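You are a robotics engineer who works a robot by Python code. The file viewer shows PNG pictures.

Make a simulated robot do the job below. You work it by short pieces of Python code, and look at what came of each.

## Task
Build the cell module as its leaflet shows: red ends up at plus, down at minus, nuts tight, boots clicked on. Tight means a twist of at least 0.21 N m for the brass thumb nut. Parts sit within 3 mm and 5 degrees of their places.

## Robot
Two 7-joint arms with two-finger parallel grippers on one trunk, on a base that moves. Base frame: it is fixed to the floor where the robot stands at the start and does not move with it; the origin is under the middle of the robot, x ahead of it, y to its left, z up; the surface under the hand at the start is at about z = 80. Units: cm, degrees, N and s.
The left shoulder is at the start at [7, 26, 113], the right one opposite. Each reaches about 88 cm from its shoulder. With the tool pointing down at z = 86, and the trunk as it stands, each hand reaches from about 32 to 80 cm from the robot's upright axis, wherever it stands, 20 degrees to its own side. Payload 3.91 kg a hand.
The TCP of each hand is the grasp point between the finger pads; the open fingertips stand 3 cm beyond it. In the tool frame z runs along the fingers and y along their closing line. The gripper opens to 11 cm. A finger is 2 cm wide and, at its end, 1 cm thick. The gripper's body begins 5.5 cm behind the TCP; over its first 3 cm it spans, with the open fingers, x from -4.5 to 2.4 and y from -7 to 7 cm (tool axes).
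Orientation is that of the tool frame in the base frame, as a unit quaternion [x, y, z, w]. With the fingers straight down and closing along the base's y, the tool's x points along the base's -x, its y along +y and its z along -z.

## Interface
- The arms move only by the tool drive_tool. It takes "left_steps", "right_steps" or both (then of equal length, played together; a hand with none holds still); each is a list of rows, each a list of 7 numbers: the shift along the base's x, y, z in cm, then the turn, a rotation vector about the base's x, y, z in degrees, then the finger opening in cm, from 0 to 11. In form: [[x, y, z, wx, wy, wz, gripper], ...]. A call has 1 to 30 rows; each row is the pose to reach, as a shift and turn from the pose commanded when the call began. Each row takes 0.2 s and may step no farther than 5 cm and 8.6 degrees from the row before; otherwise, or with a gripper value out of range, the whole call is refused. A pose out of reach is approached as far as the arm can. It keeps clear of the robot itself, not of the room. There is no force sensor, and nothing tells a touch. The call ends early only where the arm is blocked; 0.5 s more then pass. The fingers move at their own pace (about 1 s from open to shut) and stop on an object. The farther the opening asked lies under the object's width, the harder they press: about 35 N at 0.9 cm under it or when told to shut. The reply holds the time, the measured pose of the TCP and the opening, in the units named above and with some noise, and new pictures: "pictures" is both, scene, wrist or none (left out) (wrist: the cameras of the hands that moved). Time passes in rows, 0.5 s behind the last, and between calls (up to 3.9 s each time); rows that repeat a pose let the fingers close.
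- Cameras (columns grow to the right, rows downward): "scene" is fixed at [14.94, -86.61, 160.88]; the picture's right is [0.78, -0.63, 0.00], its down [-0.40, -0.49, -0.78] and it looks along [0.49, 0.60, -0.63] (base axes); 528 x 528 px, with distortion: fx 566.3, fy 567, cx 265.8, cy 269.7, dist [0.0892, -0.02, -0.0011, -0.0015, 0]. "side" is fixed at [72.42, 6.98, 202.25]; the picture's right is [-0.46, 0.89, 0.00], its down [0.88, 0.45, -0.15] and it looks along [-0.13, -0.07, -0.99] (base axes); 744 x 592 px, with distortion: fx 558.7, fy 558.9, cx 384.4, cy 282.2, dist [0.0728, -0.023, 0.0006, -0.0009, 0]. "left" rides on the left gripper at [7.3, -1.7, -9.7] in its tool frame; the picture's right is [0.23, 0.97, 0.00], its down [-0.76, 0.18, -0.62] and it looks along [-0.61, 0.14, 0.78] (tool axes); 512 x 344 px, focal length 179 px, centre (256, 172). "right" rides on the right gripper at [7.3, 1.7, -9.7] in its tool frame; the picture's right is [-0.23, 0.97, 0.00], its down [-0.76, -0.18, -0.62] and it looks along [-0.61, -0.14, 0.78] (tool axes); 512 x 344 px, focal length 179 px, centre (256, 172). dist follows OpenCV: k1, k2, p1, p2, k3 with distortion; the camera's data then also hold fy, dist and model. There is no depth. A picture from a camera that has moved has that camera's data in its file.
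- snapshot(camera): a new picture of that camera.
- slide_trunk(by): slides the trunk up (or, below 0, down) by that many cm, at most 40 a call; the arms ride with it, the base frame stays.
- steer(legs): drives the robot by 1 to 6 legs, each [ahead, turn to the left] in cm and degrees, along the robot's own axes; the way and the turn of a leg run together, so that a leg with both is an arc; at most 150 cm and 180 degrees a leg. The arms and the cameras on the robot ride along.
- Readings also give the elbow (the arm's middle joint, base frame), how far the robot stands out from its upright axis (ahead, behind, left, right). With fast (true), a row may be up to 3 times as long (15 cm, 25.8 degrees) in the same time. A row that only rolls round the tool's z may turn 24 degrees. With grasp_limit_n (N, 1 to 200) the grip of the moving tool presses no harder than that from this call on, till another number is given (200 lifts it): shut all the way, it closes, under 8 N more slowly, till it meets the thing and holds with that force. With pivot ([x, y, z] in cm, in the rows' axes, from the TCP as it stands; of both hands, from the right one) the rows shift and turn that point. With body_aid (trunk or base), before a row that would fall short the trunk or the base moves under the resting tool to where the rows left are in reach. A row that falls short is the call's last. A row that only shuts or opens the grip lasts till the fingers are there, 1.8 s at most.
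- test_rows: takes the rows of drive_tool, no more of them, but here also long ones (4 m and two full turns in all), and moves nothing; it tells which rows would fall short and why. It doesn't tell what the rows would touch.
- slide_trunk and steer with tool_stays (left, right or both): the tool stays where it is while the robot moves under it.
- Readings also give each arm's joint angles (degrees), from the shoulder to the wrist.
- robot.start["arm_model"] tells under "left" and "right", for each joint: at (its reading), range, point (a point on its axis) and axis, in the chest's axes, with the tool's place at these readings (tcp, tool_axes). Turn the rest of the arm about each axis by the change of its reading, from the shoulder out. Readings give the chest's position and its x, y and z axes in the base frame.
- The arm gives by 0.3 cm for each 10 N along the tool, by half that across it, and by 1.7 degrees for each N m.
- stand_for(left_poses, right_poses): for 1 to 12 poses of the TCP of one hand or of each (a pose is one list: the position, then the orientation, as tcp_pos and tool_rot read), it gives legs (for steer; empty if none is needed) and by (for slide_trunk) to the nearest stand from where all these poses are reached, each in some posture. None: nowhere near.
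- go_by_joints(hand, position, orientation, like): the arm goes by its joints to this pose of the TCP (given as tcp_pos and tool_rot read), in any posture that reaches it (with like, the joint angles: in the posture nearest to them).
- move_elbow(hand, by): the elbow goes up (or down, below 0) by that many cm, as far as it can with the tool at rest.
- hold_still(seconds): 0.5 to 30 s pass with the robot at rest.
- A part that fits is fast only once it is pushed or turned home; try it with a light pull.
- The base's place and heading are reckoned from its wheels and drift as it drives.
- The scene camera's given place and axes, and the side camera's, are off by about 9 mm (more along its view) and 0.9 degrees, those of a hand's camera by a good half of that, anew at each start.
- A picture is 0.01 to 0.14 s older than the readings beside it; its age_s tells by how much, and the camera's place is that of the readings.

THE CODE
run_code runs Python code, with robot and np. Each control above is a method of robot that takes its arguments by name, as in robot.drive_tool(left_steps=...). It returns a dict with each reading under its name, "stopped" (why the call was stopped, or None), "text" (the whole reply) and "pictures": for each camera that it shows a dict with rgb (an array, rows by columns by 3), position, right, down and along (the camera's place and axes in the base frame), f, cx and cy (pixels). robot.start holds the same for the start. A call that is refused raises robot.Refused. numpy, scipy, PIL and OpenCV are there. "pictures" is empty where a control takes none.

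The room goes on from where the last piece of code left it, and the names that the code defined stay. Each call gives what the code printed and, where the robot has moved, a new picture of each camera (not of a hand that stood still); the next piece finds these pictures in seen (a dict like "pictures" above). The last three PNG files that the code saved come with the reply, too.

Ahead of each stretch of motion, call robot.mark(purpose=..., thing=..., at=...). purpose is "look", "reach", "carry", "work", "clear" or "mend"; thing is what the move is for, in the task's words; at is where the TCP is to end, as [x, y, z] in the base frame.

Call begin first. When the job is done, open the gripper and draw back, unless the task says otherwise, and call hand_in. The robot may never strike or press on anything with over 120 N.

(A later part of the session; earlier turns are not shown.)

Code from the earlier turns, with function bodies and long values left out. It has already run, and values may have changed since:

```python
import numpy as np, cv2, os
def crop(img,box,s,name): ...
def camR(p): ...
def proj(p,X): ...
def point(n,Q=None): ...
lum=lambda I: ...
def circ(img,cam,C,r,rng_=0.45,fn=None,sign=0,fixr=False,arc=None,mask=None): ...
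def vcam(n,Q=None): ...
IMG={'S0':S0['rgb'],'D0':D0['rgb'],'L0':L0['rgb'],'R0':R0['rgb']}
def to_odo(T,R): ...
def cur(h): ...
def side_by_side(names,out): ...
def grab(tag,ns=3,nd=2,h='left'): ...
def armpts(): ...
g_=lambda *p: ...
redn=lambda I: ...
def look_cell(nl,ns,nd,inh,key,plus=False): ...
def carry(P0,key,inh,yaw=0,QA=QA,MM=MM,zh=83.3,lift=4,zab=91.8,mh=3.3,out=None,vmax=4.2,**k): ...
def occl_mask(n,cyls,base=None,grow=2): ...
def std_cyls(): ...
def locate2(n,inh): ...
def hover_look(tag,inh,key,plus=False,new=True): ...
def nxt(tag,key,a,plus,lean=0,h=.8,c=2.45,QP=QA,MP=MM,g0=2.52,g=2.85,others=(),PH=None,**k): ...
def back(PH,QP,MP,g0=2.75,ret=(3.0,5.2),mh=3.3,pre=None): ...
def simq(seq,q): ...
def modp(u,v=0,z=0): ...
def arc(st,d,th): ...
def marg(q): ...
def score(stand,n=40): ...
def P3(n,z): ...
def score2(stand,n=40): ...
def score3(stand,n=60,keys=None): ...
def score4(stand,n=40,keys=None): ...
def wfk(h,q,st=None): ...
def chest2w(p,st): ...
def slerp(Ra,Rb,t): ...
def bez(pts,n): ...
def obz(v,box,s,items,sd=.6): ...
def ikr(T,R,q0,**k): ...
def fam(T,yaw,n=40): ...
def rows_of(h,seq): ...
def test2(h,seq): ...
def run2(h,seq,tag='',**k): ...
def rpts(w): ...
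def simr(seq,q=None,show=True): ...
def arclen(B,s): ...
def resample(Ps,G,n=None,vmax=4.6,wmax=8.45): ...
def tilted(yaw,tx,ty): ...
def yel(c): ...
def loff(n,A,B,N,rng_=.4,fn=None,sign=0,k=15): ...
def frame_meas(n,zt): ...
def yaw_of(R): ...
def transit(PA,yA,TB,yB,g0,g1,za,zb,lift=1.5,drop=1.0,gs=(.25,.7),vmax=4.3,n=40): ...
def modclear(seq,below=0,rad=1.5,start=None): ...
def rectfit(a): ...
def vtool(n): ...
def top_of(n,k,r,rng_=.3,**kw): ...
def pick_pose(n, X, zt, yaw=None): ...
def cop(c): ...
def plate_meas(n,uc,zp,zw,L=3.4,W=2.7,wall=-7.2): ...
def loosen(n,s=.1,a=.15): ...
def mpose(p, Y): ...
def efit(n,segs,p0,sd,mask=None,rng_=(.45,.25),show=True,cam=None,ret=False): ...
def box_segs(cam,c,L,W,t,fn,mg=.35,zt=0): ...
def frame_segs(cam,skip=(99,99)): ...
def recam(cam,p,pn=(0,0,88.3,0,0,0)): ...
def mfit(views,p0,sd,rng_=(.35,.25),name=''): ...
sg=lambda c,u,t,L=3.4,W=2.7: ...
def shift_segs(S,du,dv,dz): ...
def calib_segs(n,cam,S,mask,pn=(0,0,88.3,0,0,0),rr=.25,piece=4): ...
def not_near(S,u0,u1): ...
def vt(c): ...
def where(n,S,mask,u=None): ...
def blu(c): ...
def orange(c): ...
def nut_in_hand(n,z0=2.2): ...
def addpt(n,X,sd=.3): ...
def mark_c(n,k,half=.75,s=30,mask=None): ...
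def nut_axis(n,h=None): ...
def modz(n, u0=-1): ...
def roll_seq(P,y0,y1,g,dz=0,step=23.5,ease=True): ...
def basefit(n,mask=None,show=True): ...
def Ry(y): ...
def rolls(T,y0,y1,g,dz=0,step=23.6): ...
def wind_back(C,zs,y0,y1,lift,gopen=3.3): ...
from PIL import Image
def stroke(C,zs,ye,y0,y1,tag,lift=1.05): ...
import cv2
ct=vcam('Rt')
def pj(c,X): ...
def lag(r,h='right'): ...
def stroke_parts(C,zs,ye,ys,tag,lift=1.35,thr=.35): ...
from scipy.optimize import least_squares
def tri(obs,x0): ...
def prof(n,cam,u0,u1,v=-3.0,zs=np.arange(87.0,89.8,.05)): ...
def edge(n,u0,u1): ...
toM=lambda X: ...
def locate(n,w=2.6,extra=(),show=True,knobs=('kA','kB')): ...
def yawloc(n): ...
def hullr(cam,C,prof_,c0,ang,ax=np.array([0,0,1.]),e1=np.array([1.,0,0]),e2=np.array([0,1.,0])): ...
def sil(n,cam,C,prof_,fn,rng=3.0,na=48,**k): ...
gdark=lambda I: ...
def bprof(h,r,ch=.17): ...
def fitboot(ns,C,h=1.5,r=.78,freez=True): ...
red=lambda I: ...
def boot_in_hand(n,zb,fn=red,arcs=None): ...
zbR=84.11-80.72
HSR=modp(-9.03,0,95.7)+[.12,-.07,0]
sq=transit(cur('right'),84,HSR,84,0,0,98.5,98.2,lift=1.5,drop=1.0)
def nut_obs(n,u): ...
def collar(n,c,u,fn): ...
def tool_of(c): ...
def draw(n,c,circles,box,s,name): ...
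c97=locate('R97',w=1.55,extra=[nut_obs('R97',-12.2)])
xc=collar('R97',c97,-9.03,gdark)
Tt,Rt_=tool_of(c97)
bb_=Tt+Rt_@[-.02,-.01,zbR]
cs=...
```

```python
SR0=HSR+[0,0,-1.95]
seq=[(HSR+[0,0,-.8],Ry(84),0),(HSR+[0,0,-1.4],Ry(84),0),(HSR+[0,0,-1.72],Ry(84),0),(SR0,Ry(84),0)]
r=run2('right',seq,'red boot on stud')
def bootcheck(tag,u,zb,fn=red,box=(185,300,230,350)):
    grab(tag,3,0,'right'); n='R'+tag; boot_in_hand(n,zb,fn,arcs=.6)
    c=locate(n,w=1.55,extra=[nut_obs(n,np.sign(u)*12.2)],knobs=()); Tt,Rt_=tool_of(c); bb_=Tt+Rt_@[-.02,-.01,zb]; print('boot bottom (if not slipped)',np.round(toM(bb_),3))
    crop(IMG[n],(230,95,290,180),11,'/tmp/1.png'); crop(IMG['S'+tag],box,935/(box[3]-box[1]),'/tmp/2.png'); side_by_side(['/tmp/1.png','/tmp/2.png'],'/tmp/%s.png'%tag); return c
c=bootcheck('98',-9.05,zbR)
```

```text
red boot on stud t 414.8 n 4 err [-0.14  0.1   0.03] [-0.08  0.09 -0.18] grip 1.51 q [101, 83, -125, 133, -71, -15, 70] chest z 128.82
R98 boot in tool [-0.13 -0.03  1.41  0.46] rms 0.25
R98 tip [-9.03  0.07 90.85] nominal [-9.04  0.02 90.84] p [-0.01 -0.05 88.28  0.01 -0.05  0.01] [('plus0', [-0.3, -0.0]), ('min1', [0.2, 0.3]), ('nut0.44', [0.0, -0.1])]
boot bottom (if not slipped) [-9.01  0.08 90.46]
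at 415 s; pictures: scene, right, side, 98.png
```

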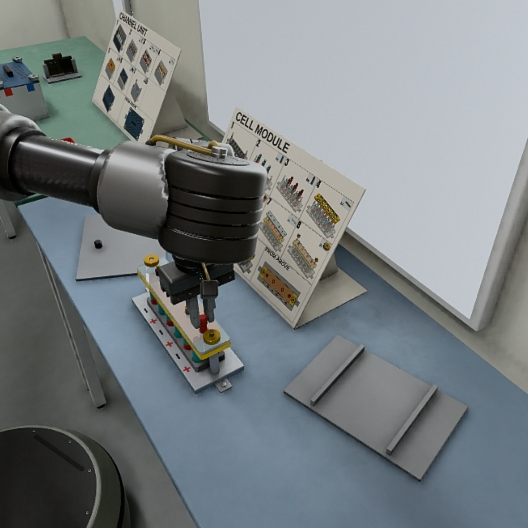

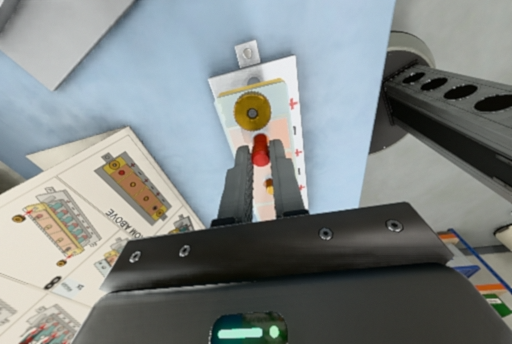

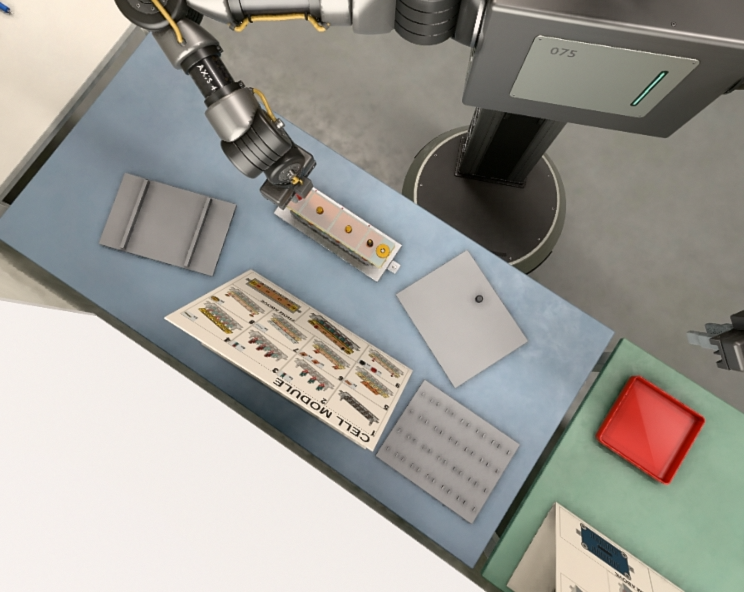

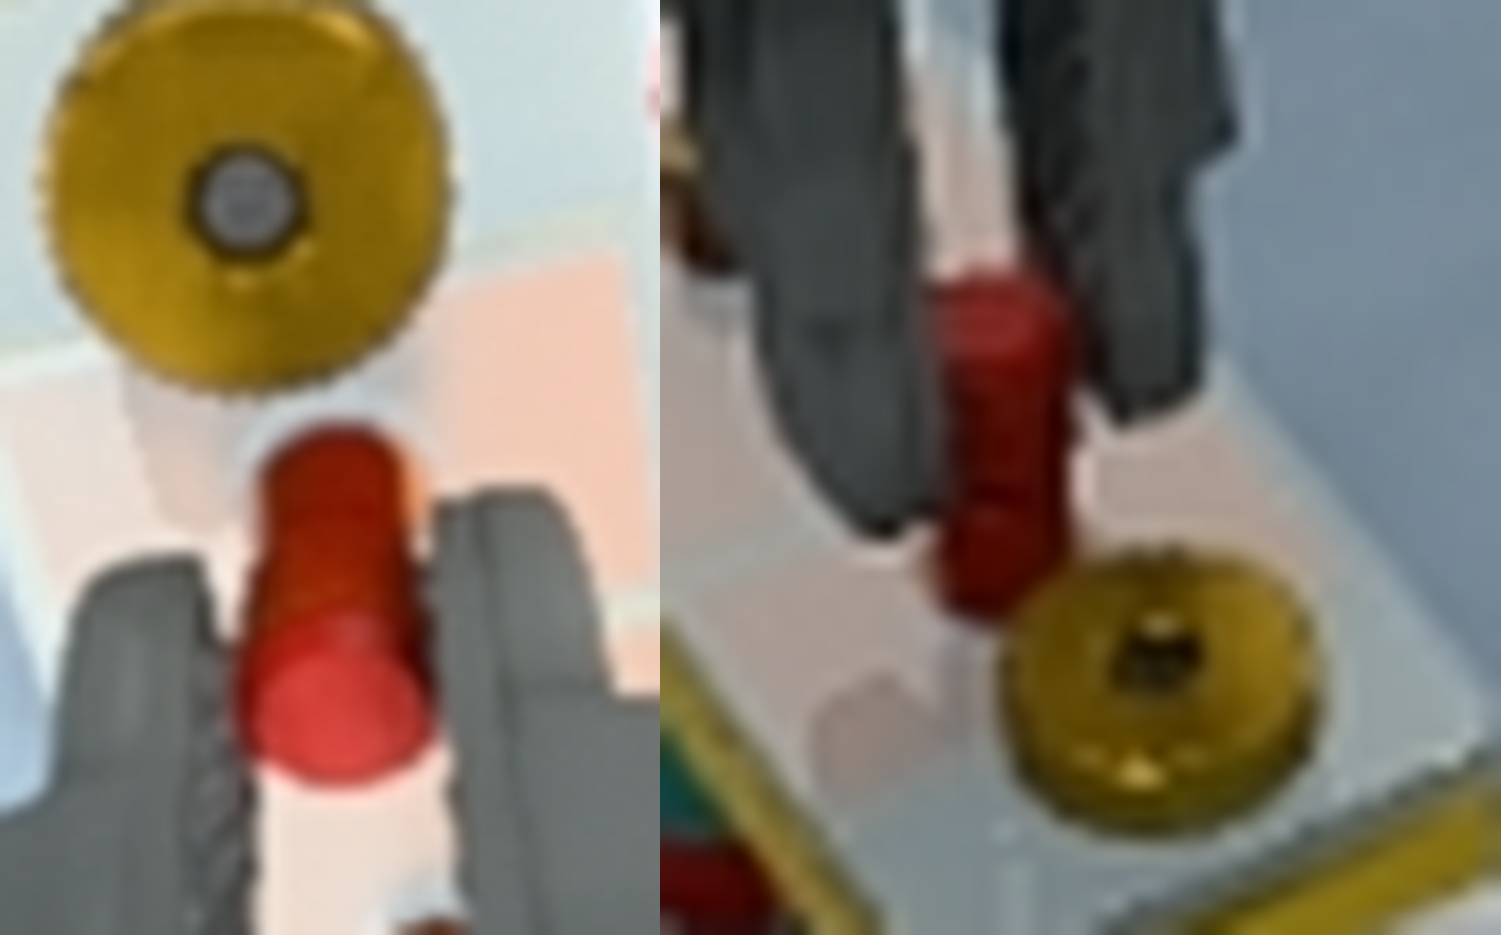

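```python
robot.mark(purpose='work',thing='red boot',at=[float(x) for x in to_odo(SR0+[0,0,-.5],Ry(84))[0]])
SR1=SR0+[0,0,-1.1]
seq=[(SR0+[0,0,-d],Ry(84),0) for d in (.3,.6,.85,1.1)]
r=run2('right',seq,'press red boot')
c=bootcheck('99',-9.05,zbR)
```

```text
press red boot t 415.8 n 4 err [-0.11  0.08  0.7 ] [-0.34 -0.31 -0.18] grip 1.52 q [100, 83, -125, 132, -70, -16, 70] chest z 128.85
R99 boot in tool [-0.17 -0.05  1.4   0.6 ] rms 0.27
R99 tip [-8.94  0.08 90.39] nominal [-8.86  0.03 90.36] p [ 0.09 -0.03 88.27 -0.01  0.   -0.12] [('plus0', [-0.2, -0.3]), ('min1', [0.3, 0.3]), ('nut0.44', [-0.0, 0.0])]
boot bottom (if not slipped) [-8.93  0.1  90.  ]
at 416 s; pictures: scene, right, side, 99.png
```

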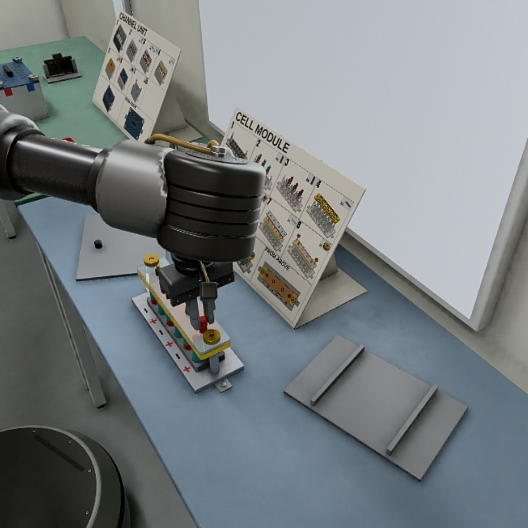

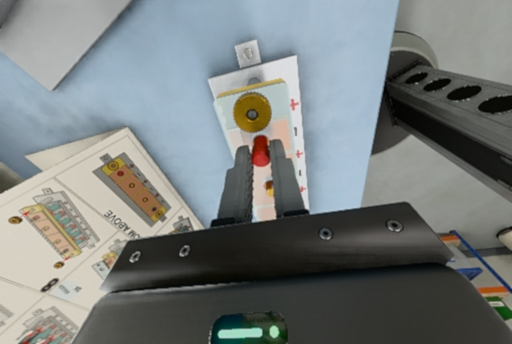

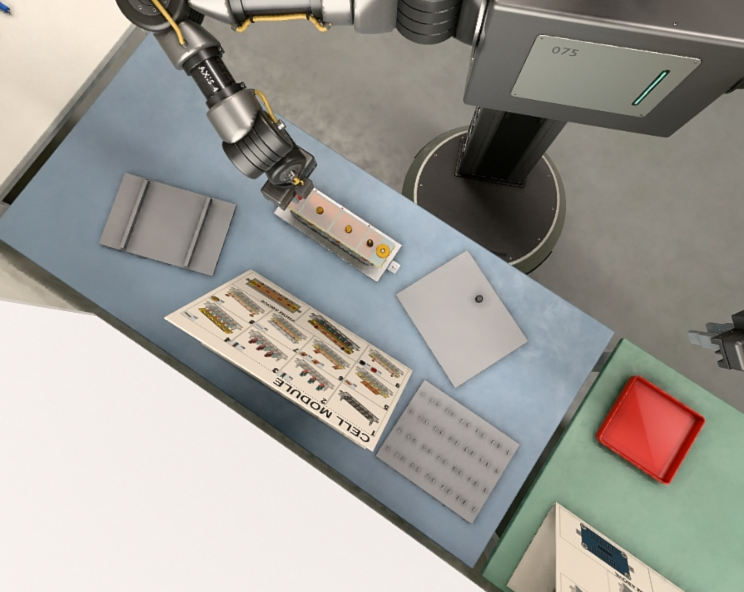

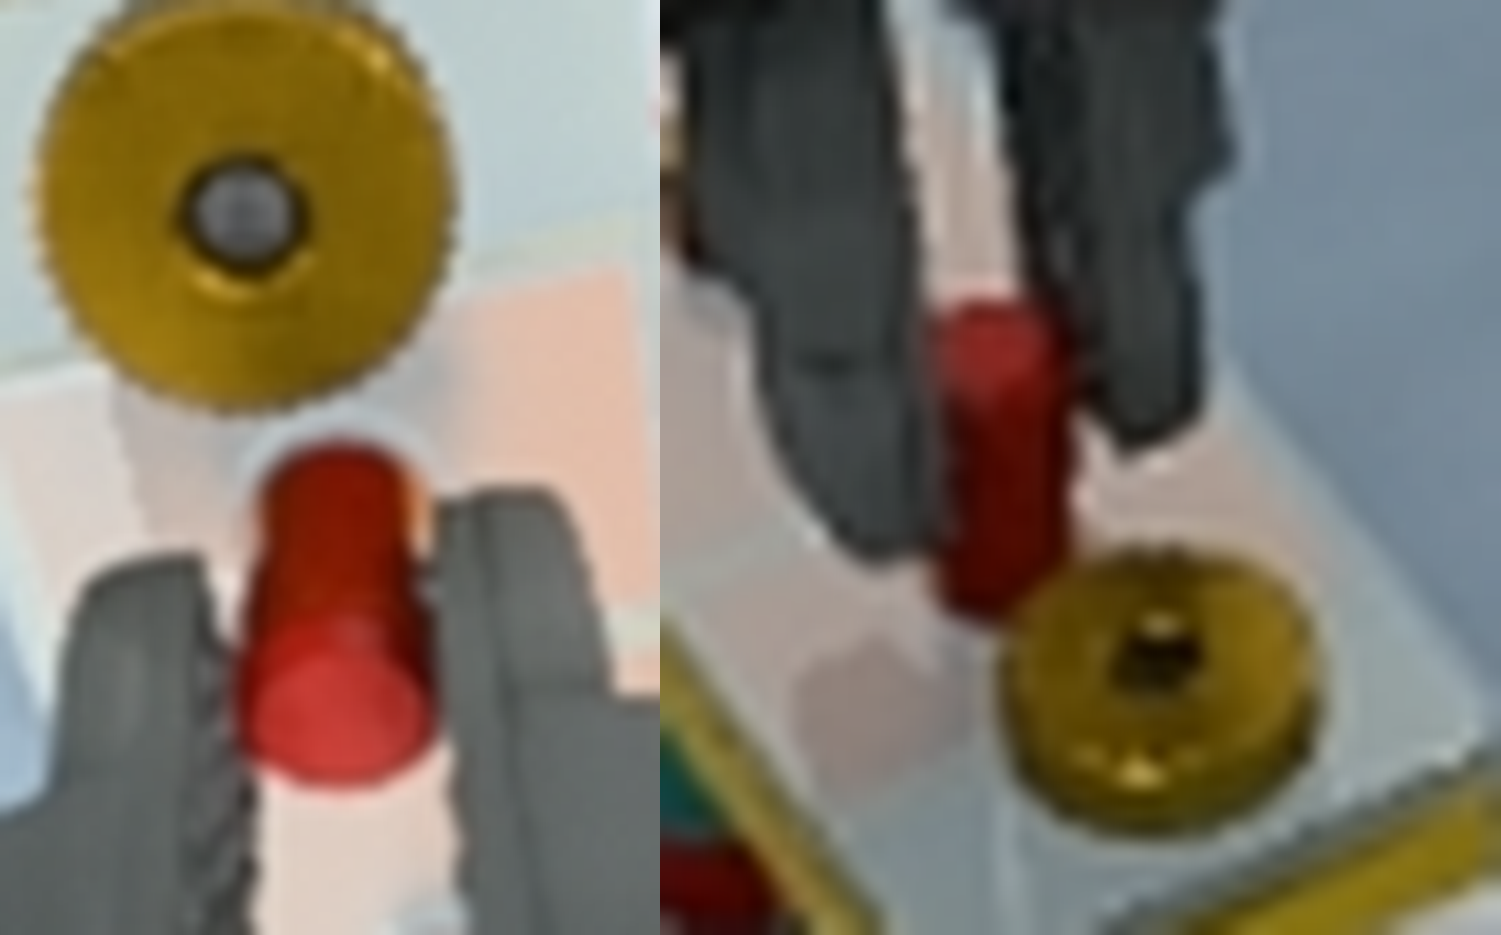

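```python
SRn=SR0+[0,0,-.47]
r=run2('right',[(SR0+[0,0,-.75],Ry(84),0),(SRn,Ry(84),0)],'ease')
c=bootcheck('100',-9.05,zbR)
r=run2('right',[(SRn+[0,0,d],Ry(84),0) for d in (.02,.15,.3,.5)],'light pull',grasp_limit_n=2.2)
c=bootcheck('101',-9.05,zbR)
```

```text
ease t 416.6 n 2 err [-0.1   0.07  0.06] [-0.09 -0.08 -0.18] grip 1.51 q [100, 83, -125, 132, -70, -16, 70] chest z 128.83
R100 boot in tool [-0.17 -0.04  1.41  0.6 ] rms 0.27
R100 tip [-8.96  0.08 90.41] nominal [-8.98  0.05 90.44] p [-0.01 -0.   88.33  0.    0.02 -0.17] [('plus0', [-0.2, 0.1]), ('min1', [0.2, -0.4]), ('nut0.44', [0.0, 0.1])]
boot bottom (if not slipped) [-8.95  0.09 90.02]
light pull t 417.7 n 4 err [-0.02 -0.02 -0.18] [ 0.16 -0.01 -0.18] grip 1.6 q [100, 83, -124, 133, -71, -15, 70] chest z 128.69
R101 boot in tool [-0.13  0.    1.42  0.52] rms 0.24
R101 tip [-9.06  0.06 90.57] nominal [-9.06  0.06 90.59] p [ 0.01  0.05 88.34  0.02  0.11 -0.3 ] [('plus0', [-0.2, -0.1]), ('min1', [0.2, -0.4]), ('nut0.43', [0.1, 0.3])]
boot bottom (if not slipped) [-9.04  0.07 90.18]
at 418 s; pictures: scene, side, 100.png, 101.png
```

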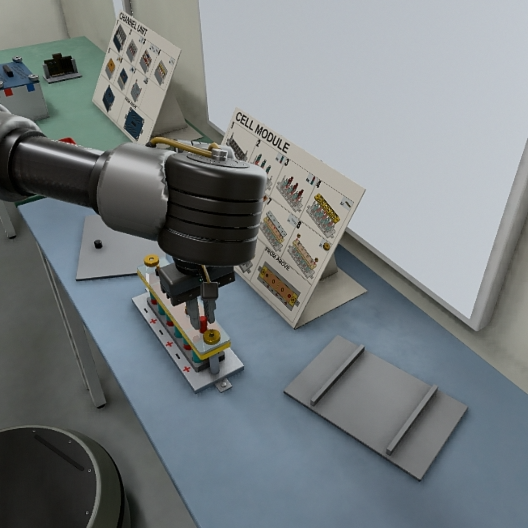

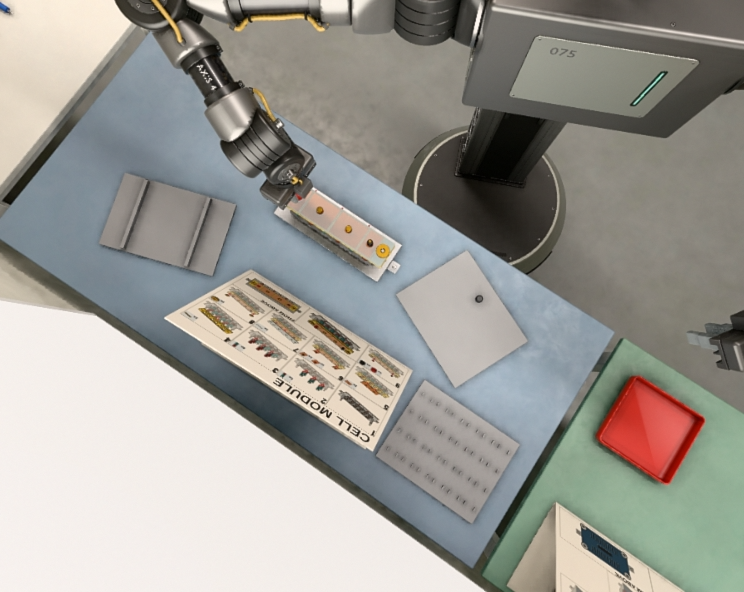

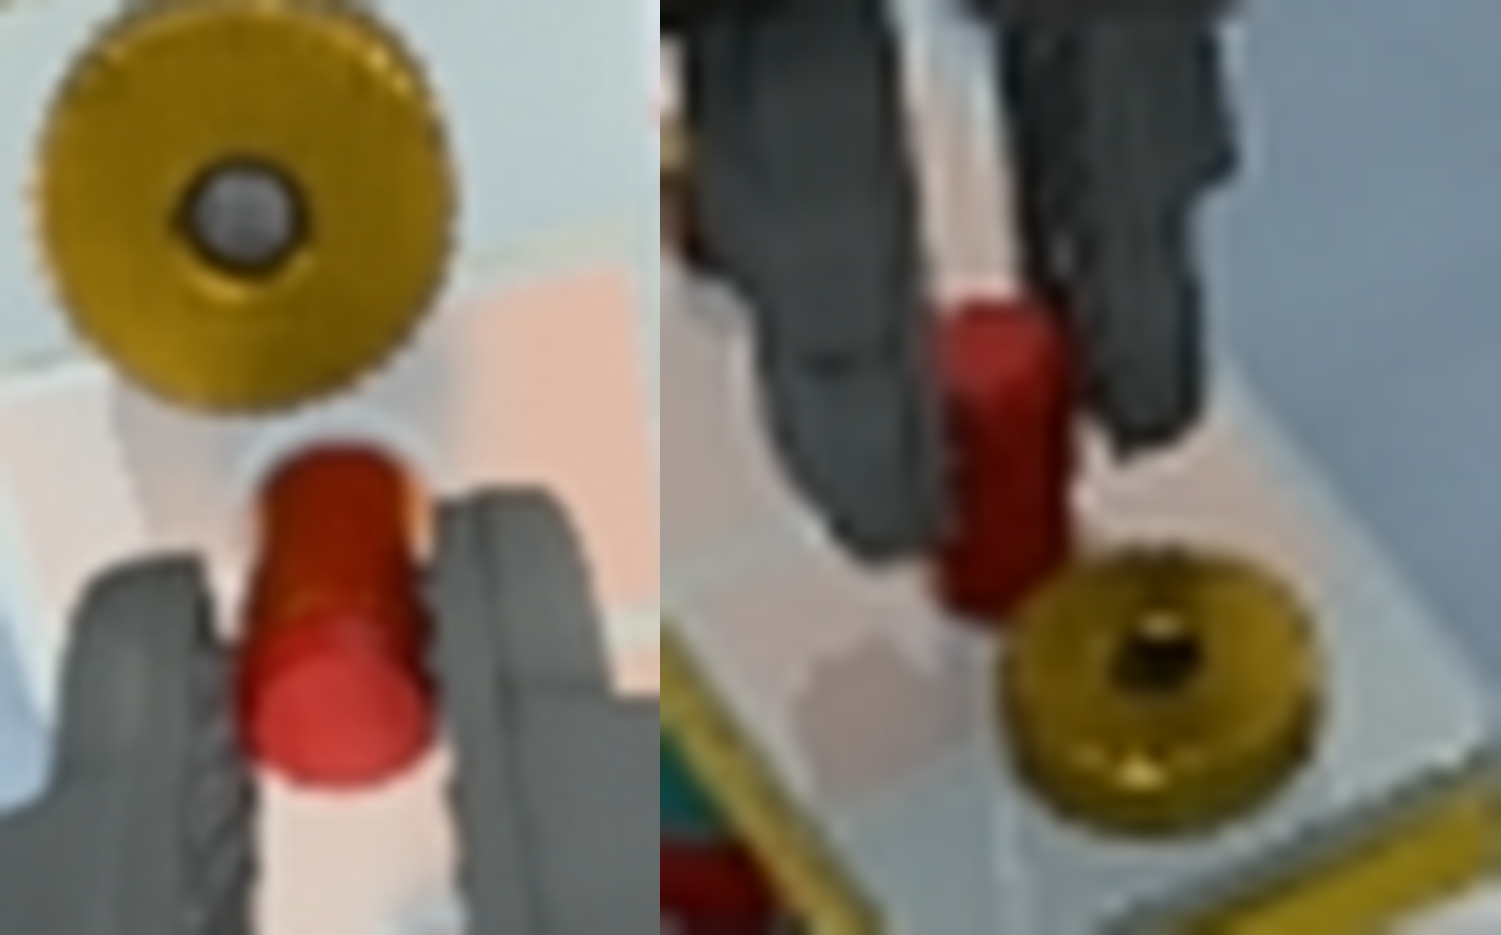

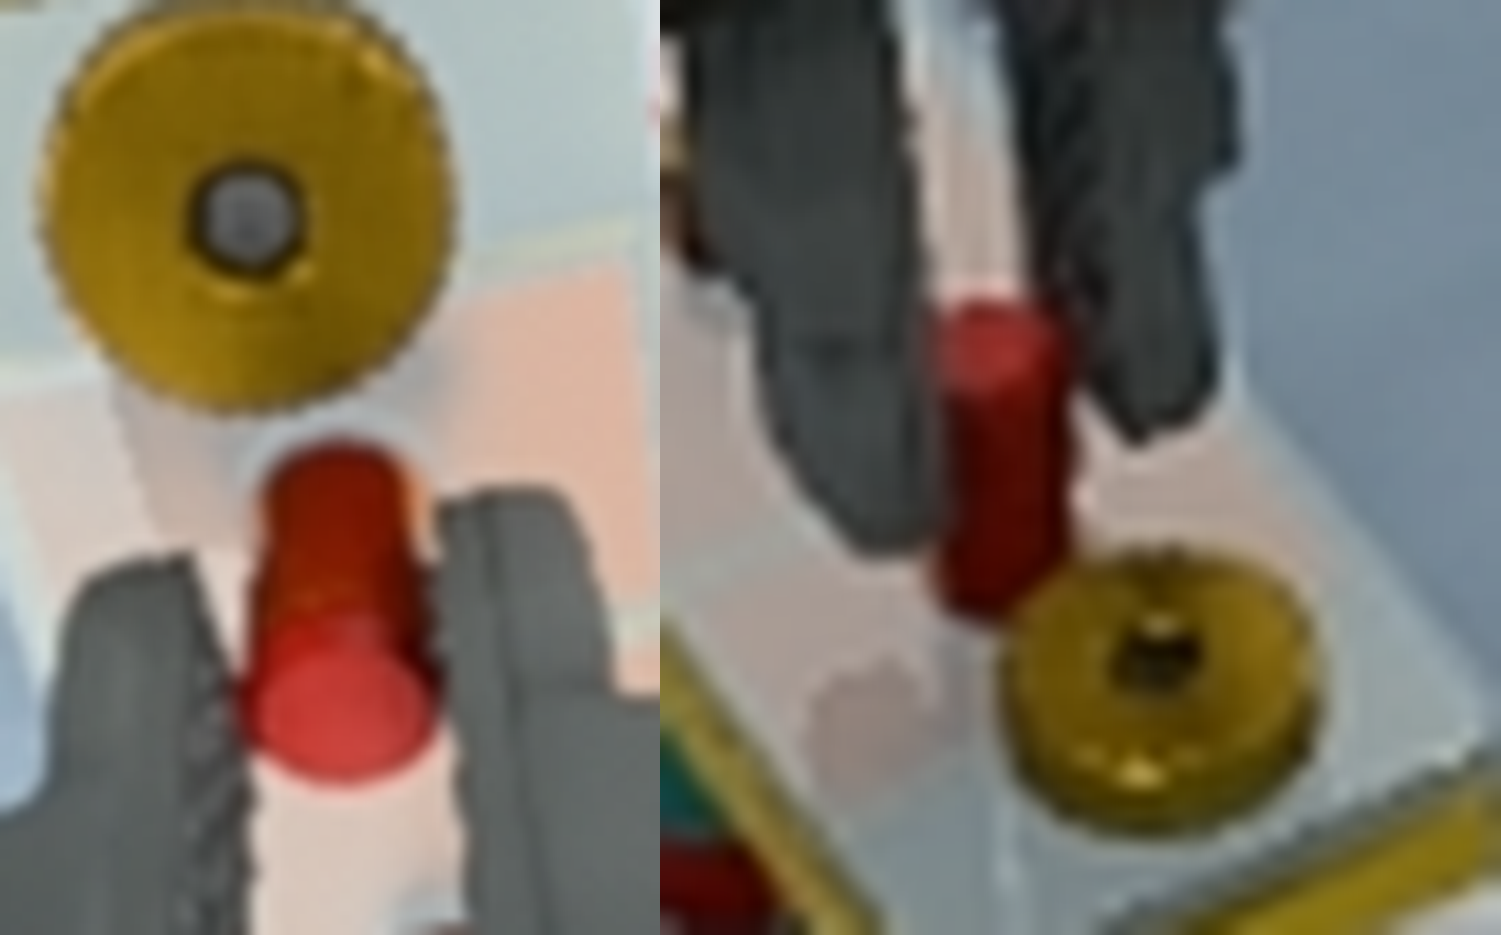

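```python
P0_=cur('right'); HBK=np.array([50.55,18.40,85.9])
opn=[(P0_[0],P0_[1],2.6)]
sq=transit(P0_,84,HBK,84,2.6,2.6,97.2,96.5,lift=2.0,drop=1.0); modclear(sq); Q=simr(sq)
print([np.round(toM(T),1).tolist() for T,R,g in sq]); t=test2('right',opn+sq); print(t); assert t.startswith('every')
assert min(T[2]-2.95-90.95 for T,R,g in sq if -7.5<toM(T)[0]<14.5)>1.5
robot.mark(purpose='reach',thing='black boot',at=[float(x) for x in to_odo(np.r_[HBK[:2],84.1],Ry(84))[0]])
r=run2('right',opn+sq,'to black boot',grasp_limit_n=28)
grab('102',3,2,'right')
crop(IMG['R102'],(200,90,340,200),8,'/tmp/b.png')
crop(IMG['S102'],(70,200,260,400),6,'/tmp/c.png')
cam=vcam('R102'); Tv,Rv=vtool('R102'); x=np.array([50.42,18.42])
for it in range(2):
    c0,ang,rm,gm=sil('R102',cam,np.r_[x[:2],80.77],bprof(1.45,.78),gdark)
    x=least_squares(lambda p:hullr(cam,np.r_[p[:2],80.77],bprof(1.45,.78),c0,ang)-rm,x,loss='soft_l1').x
print(x,Tv,Tv+Rv@[0,0,2.92],Rv.T@(np.r_[x,80.77]-Tv))
```

```text
clear [ 1.5  2.8  5.   5.3  5.4  4.1  3.3  3.2  5.   7.8 10.2  8.3  5.5  3.3  2. ]
q end [  84.    4. -117.  101.  -64.  -11.  119.] min [  84.    4. -123.  101.  -76.  -14.   71.] max [ 104.   84. -113.  142.  -64.   -8.  127.] err 0.00 hand-leaf 18.7 arm-leaf 27.7 wb 33.4
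[[-9.1, 0.1, 95.2], [-7.4, -0.0, 96.5], [-3.8, -0.4, 96.7], [0.3, -0.8, 96.8], [4.4, -1.2, 96.8], [8.5, -1.6, 96.7], [12.5, -2.0, 96.5], [16.6, -2.3, 96.2], [20.7, -2.7, 95.8], [24.7, -3.1, 95.2], [28.7, -3.5, 94.1], [32.2, -3.8, 92.2], [34.2, -4.0, 89.4], [34.5, -4.1, 87.1], [34.5, -4.1, 85.9]]
every row is in reach
to black boot t 421.6 n 16 err [-0.1   0.08  0.1 ] [ 0.    0.   -0.18] grip 2.58 q [82, 4, -115, 100, -66, -12, 119] chest z 128.92
[50.22 18.49] [50.23 18.45 85.95] [50.23 18.46 83.03] [-0.03  0.02  5.18]
at 422 s; pictures: scene, right, side, b.png, c.png
```

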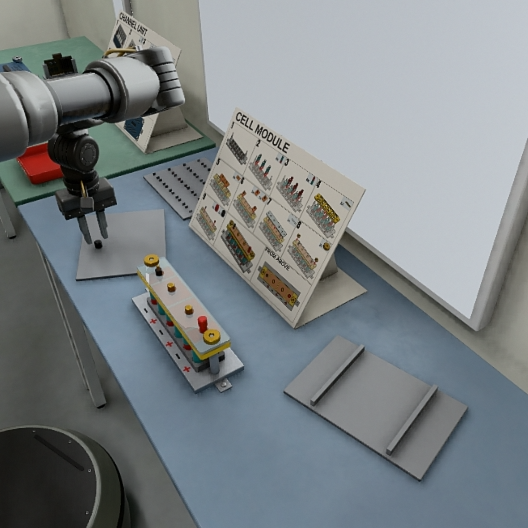

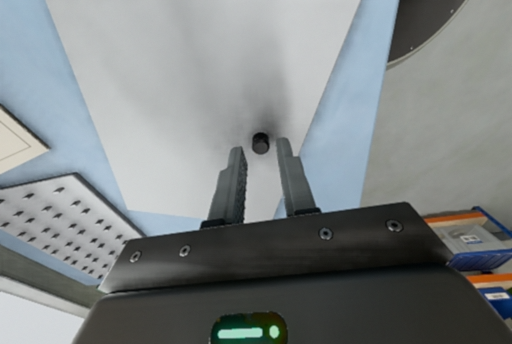

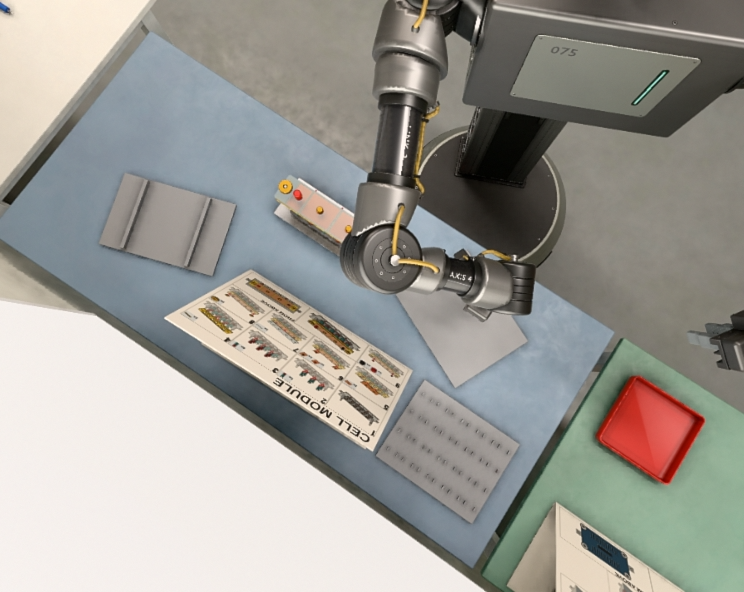

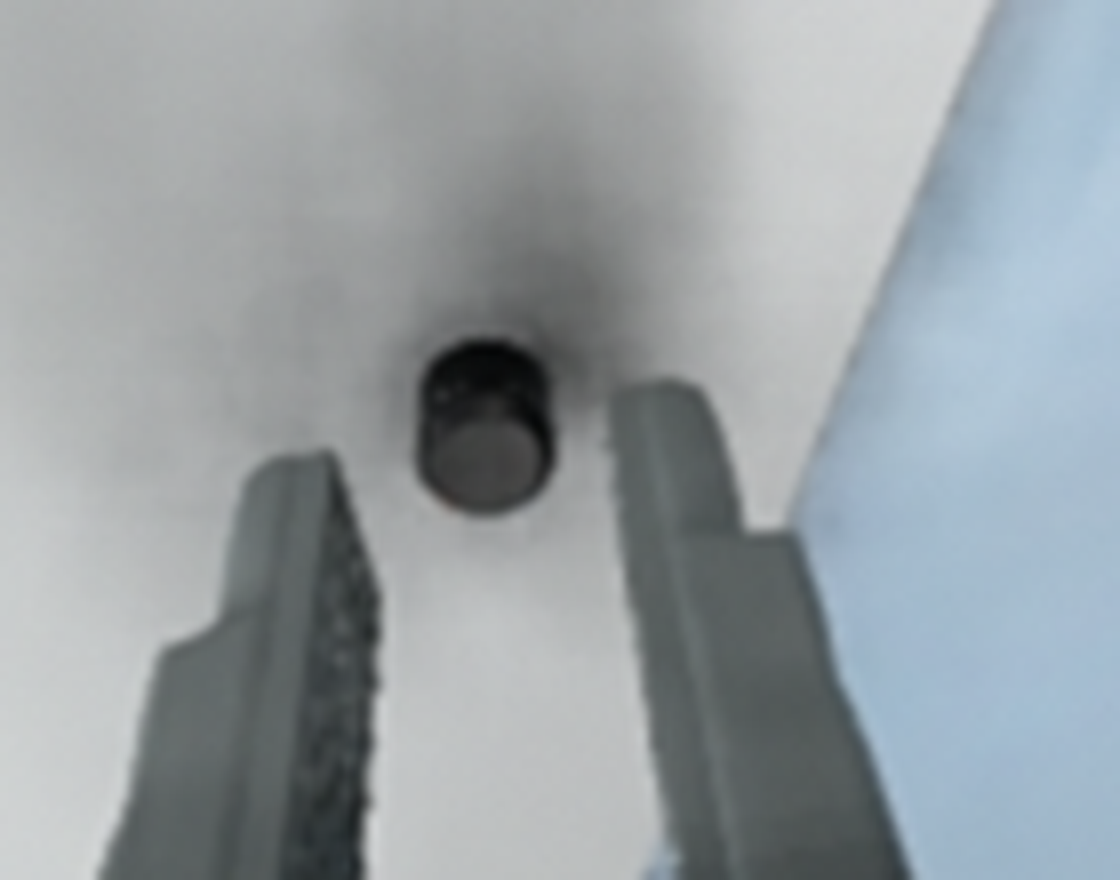

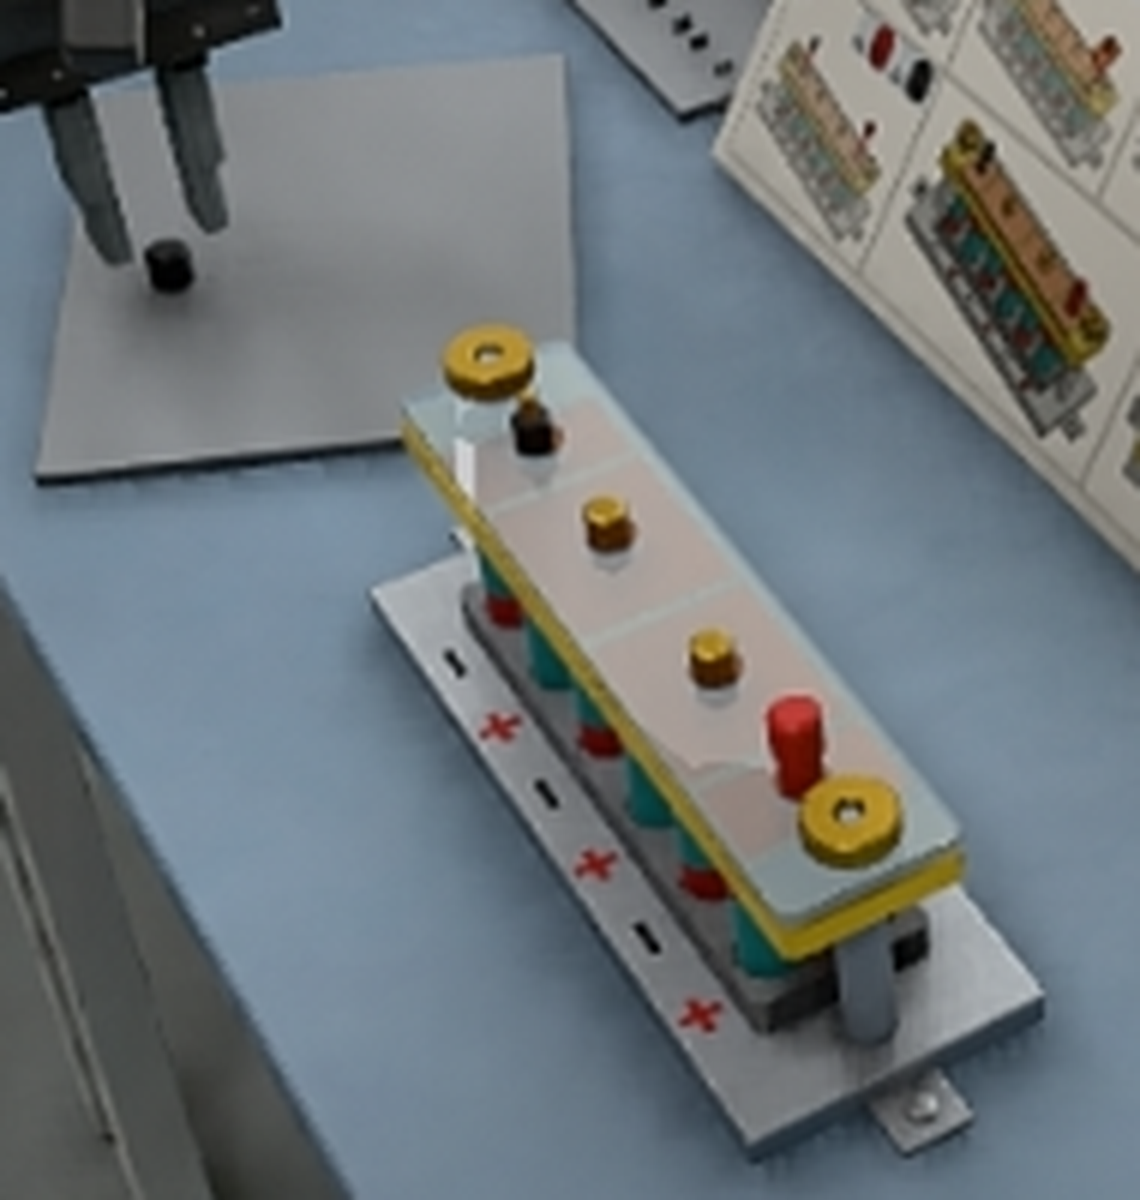

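```python
Pc=cur('right'); PGK=(Pc[0]+[0,.04,-1.83],Pc[1])
seq=[(PGK[0]+[0,0,.6],PGK[1],2.6),(PGK[0],PGK[1],2.5),(PGK[0],PGK[1],2.1),(PGK[0],PGK[1],0)]
r=run2('right',seq,'grip black boot')
grab('103',3,0,'right'); print(vtool('R103')[0]); zbK=vtool('R103')[0][2]-80.72
boot_in_hand('R103',zbK,gdark,arcs=.6); boot_in_hand('R96',zbR,gdark,arcs=.6)
crop(IMG['R103'],(230,120,290,180),12,'/tmp/1.png'); crop(IMG['R96'],(230,120,290,180),12,'/tmp/2.png'); side_by_side(['/tmp/1.png','/tmp/2.png'],'/tmp/b.png')
```

```text
grip black boot t 423.3 n 4 err [-0.17  0.02 -0.02] [-0.16  0.01 -0.18] grip 1.45 q [80, 4, -116, 98, -65, -14, 116] chest z 128.92
[50.42 18.55 84.09]
R103 boot in tool [-0.02 -0.02  1.46  0.03] rms 0.42
R96 boot in tool [-0.05 -0.01  1.46  0.04] rms 0.32
at 423 s; pictures: scene, right, side, b.png
```

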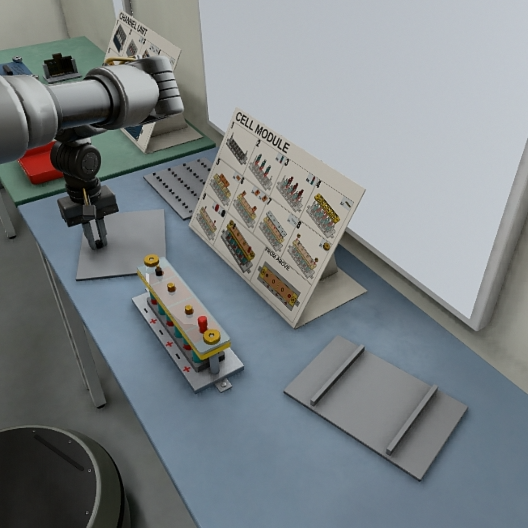

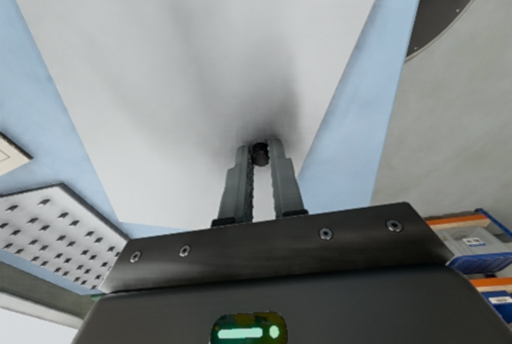

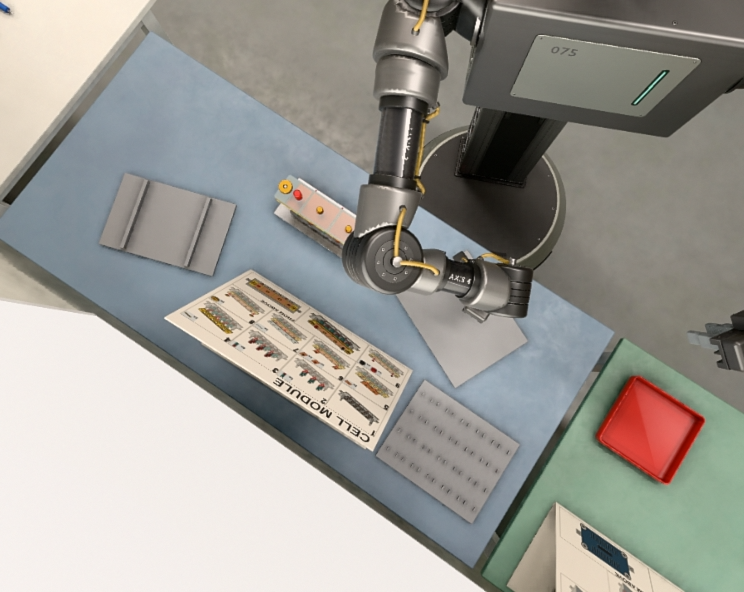

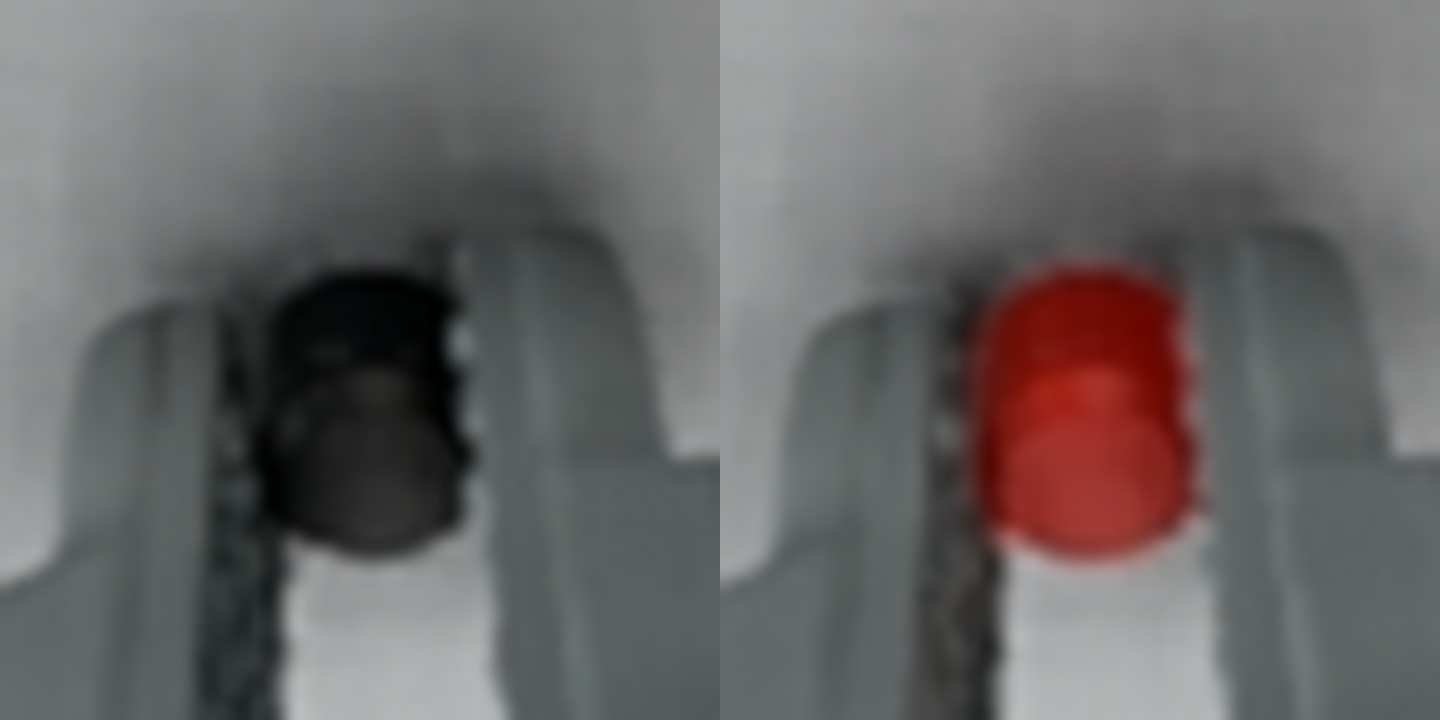

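```python
HSK=modp(9.05,0,95.7)+[.14,-.04,0]
sq=transit(cur('right'),84,HSK,84,0,0,97.5,98.6,lift=1.5,drop=1.0)
modclear(sq,below=.5); Q=simr(sq); t=test2('right',sq); print(t); assert t.startswith('every')
print([np.round(toM(T),1).tolist() for T,R,g in sq])
assert min(T[2]-3.4-90.4 for T,R,g in sq if 10<toM(T)[0]<16.5)>2.2
robot.mark(purpose='carry',thing='black boot',at=[float(x) for x in to_odo(np.r_[HSK[:2],93.35],Ry(84))[0]])
r=run2('right',sq,'carry black boot')
grab('104',3,2,'right'); boot_in_hand('R104',zbK,gdark,arcs=.6); c104=locate('R104',w=1.55)
Image.fromarray(IMG['R104']).resize((1536,1032),Image.LANCZOS).save('/tmp/c.png')
xc=collar('R104',c104,9.05,gdark)
Tt,Rt_=tool_of(c104); bb_=Tt+Rt_@[0,-.01,zbK]; print('boot bottom',np.round(toM(bb_),3),'tilt',np.round(np.degrees(toM(modp(0,0,0)+Rt_[:,2]))[:2],2))
cs=[(modp(xc[0],xc[1],88.75),xc[2],(0,255,0)),(modp(xc[0],xc[1],89.95),xc[2]-.05,(0,255,0)),(modp(xc[0],xc[1],90.9),.27,(0,255,255)),(bb_,.72,(255,255,0)),(bb_+[0,0,1.5],.61,(255,255,0)),(modp(12.2,0,90.35),1.4,(0,0,255)),(modp(12.2,0,90.35),.46,(0,255,0)),(point('kB'),.55,(255,0,0))]
draw('R104',c104,cs,(225,60,295,185),9,'/tmp/a.png')
draw('S104',vcam('S104'),cs,(135,240,180,290),22,'/tmp/b.png')
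```

```text
clear [ 0.1  1.8  4.7  8.1 10.9  9.6  6.4  4.4  4.1  3.4  2.3]
Traceback (most recent call last):
  File "code213", line 3, in <module>
    modclear(sq,below=.5); Q=simr(sq); t=test2('right',sq); print(t); assert t.startswith('every')
                             ~~~~^^^^
  File "code98", line 25, in simr
    out.append((q.copy(),e,d_leaf(G).min(),d_leaf(fa).min(),min(d_wb(G).min(),d_wb(fa).min())))
                                                                ~~~~^^^
  File "code15", line 5, in d_wb
    def d_wb(X): return 26.5-(X-c0)@(Rz(TY)@[1,0,0])
                              ~^~~
ValueError: operands could not be broadcast together with shapes (82,3) (2,)
at 423 s; pictures: none, as the robot has not moved
```

```python
t=test2('right',sq); print(t); assert t.startswith('every')
print([np.round(toM(T),1).tolist() for T,R,g in sq])
assert min(T[2]-3.4-90.4 for T,R,g in sq if 10<toM(T)[0]<16.5)>2.2
robot.mark(purpose='carry',thing='black boot',at=[float(x) for x in to_odo(np.r_[HSK[:2],93.35],Ry(84))[0]])
r=run2('right',sq,'carry black boot')
grab('104',3,2,'right'); boot_in_hand('R104',zbK,gdark,arcs=.6); c104=locate('R104',w=1.55)
Image.fromarray(IMG['R104']).resize((1536,1032),Image.LANCZOS).save('/tmp/c.png')
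xc=collar('R104',c104,9.05,gdark)
Tt,Rt_=tool_of(c104); bb_=Tt+Rt_@[0,-.01,zbK]; print('boot bottom',np.round(toM(bb_),3),'tilt',np.round(np.degrees(toM(modp(0,0,0)+Rt_[:,2]))[:2],2))
cs=[(modp(xc[0],xc[1],88.75),xc[2],(0,255,0)),(modp(xc[0],xc[1],89.95),xc[2]-.05,(0,255,0)),(modp(xc[0],xc[1],90.9),.27,(0,255,255)),(bb_,.72,(255,255,0)),(bb_+[0,0,1.5],.61,(255,255,0)),(modp(12.2,0,90.35),1.4,(0,0,255)),(modp(12.2,0,90.35),.46,(0,255,0)),(point('kB'),.55,(255,0,0))]
draw('R104',c104,cs,(225,60,295,185),9,'/tmp/a.png')
draw('S104',vcam('S104'),cs,(135,240,180,290),22,'/tmp/b.png')
```

```text
every row is in reach
[[34.6, -4.1, 85.5], [34.4, -4.0, 88.1], [33.4, -3.9, 91.7], [30.7, -3.4, 94.8], [27.0, -2.8, 96.6], [22.9, -2.1, 97.5], [18.8, -1.5, 97.9], [14.7, -0.8, 98.1], [11.2, -0.2, 97.9], [9.1, 0.1, 96.9], [9.0, 0.1, 95.7]]
carry black boot t 425.9 n 11 err [-0.19  0.09  0.1 ] [-0.16  0.01 -0.18] grip 1.45 q [98, 46, -120, 137, -69, -14, 110] chest z 129.32
R104 boot in tool [-0.04 -0.01  1.46  0.11] rms 0.54
R104 tip [ 9.03 -0.11 92.79] nominal [ 8.93 -0.19 92.81] p [-0.08 -0.11 88.29  0.    0.19 -0.16] [('min3', [0.1, -0.1]), ('plus4', [-0.2, -0.1]), ('min5', [0.0, -0.1]), ('kB0.58', [0.0, 1.0])]
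collar [ 8.89 -0.05  0.62] 0.31
boot bottom [ 9.03 -0.1  92.42] tilt [-0.16  0.14]
at 426 s; pictures: scene, right, side, c.png, a.png, b.png
```

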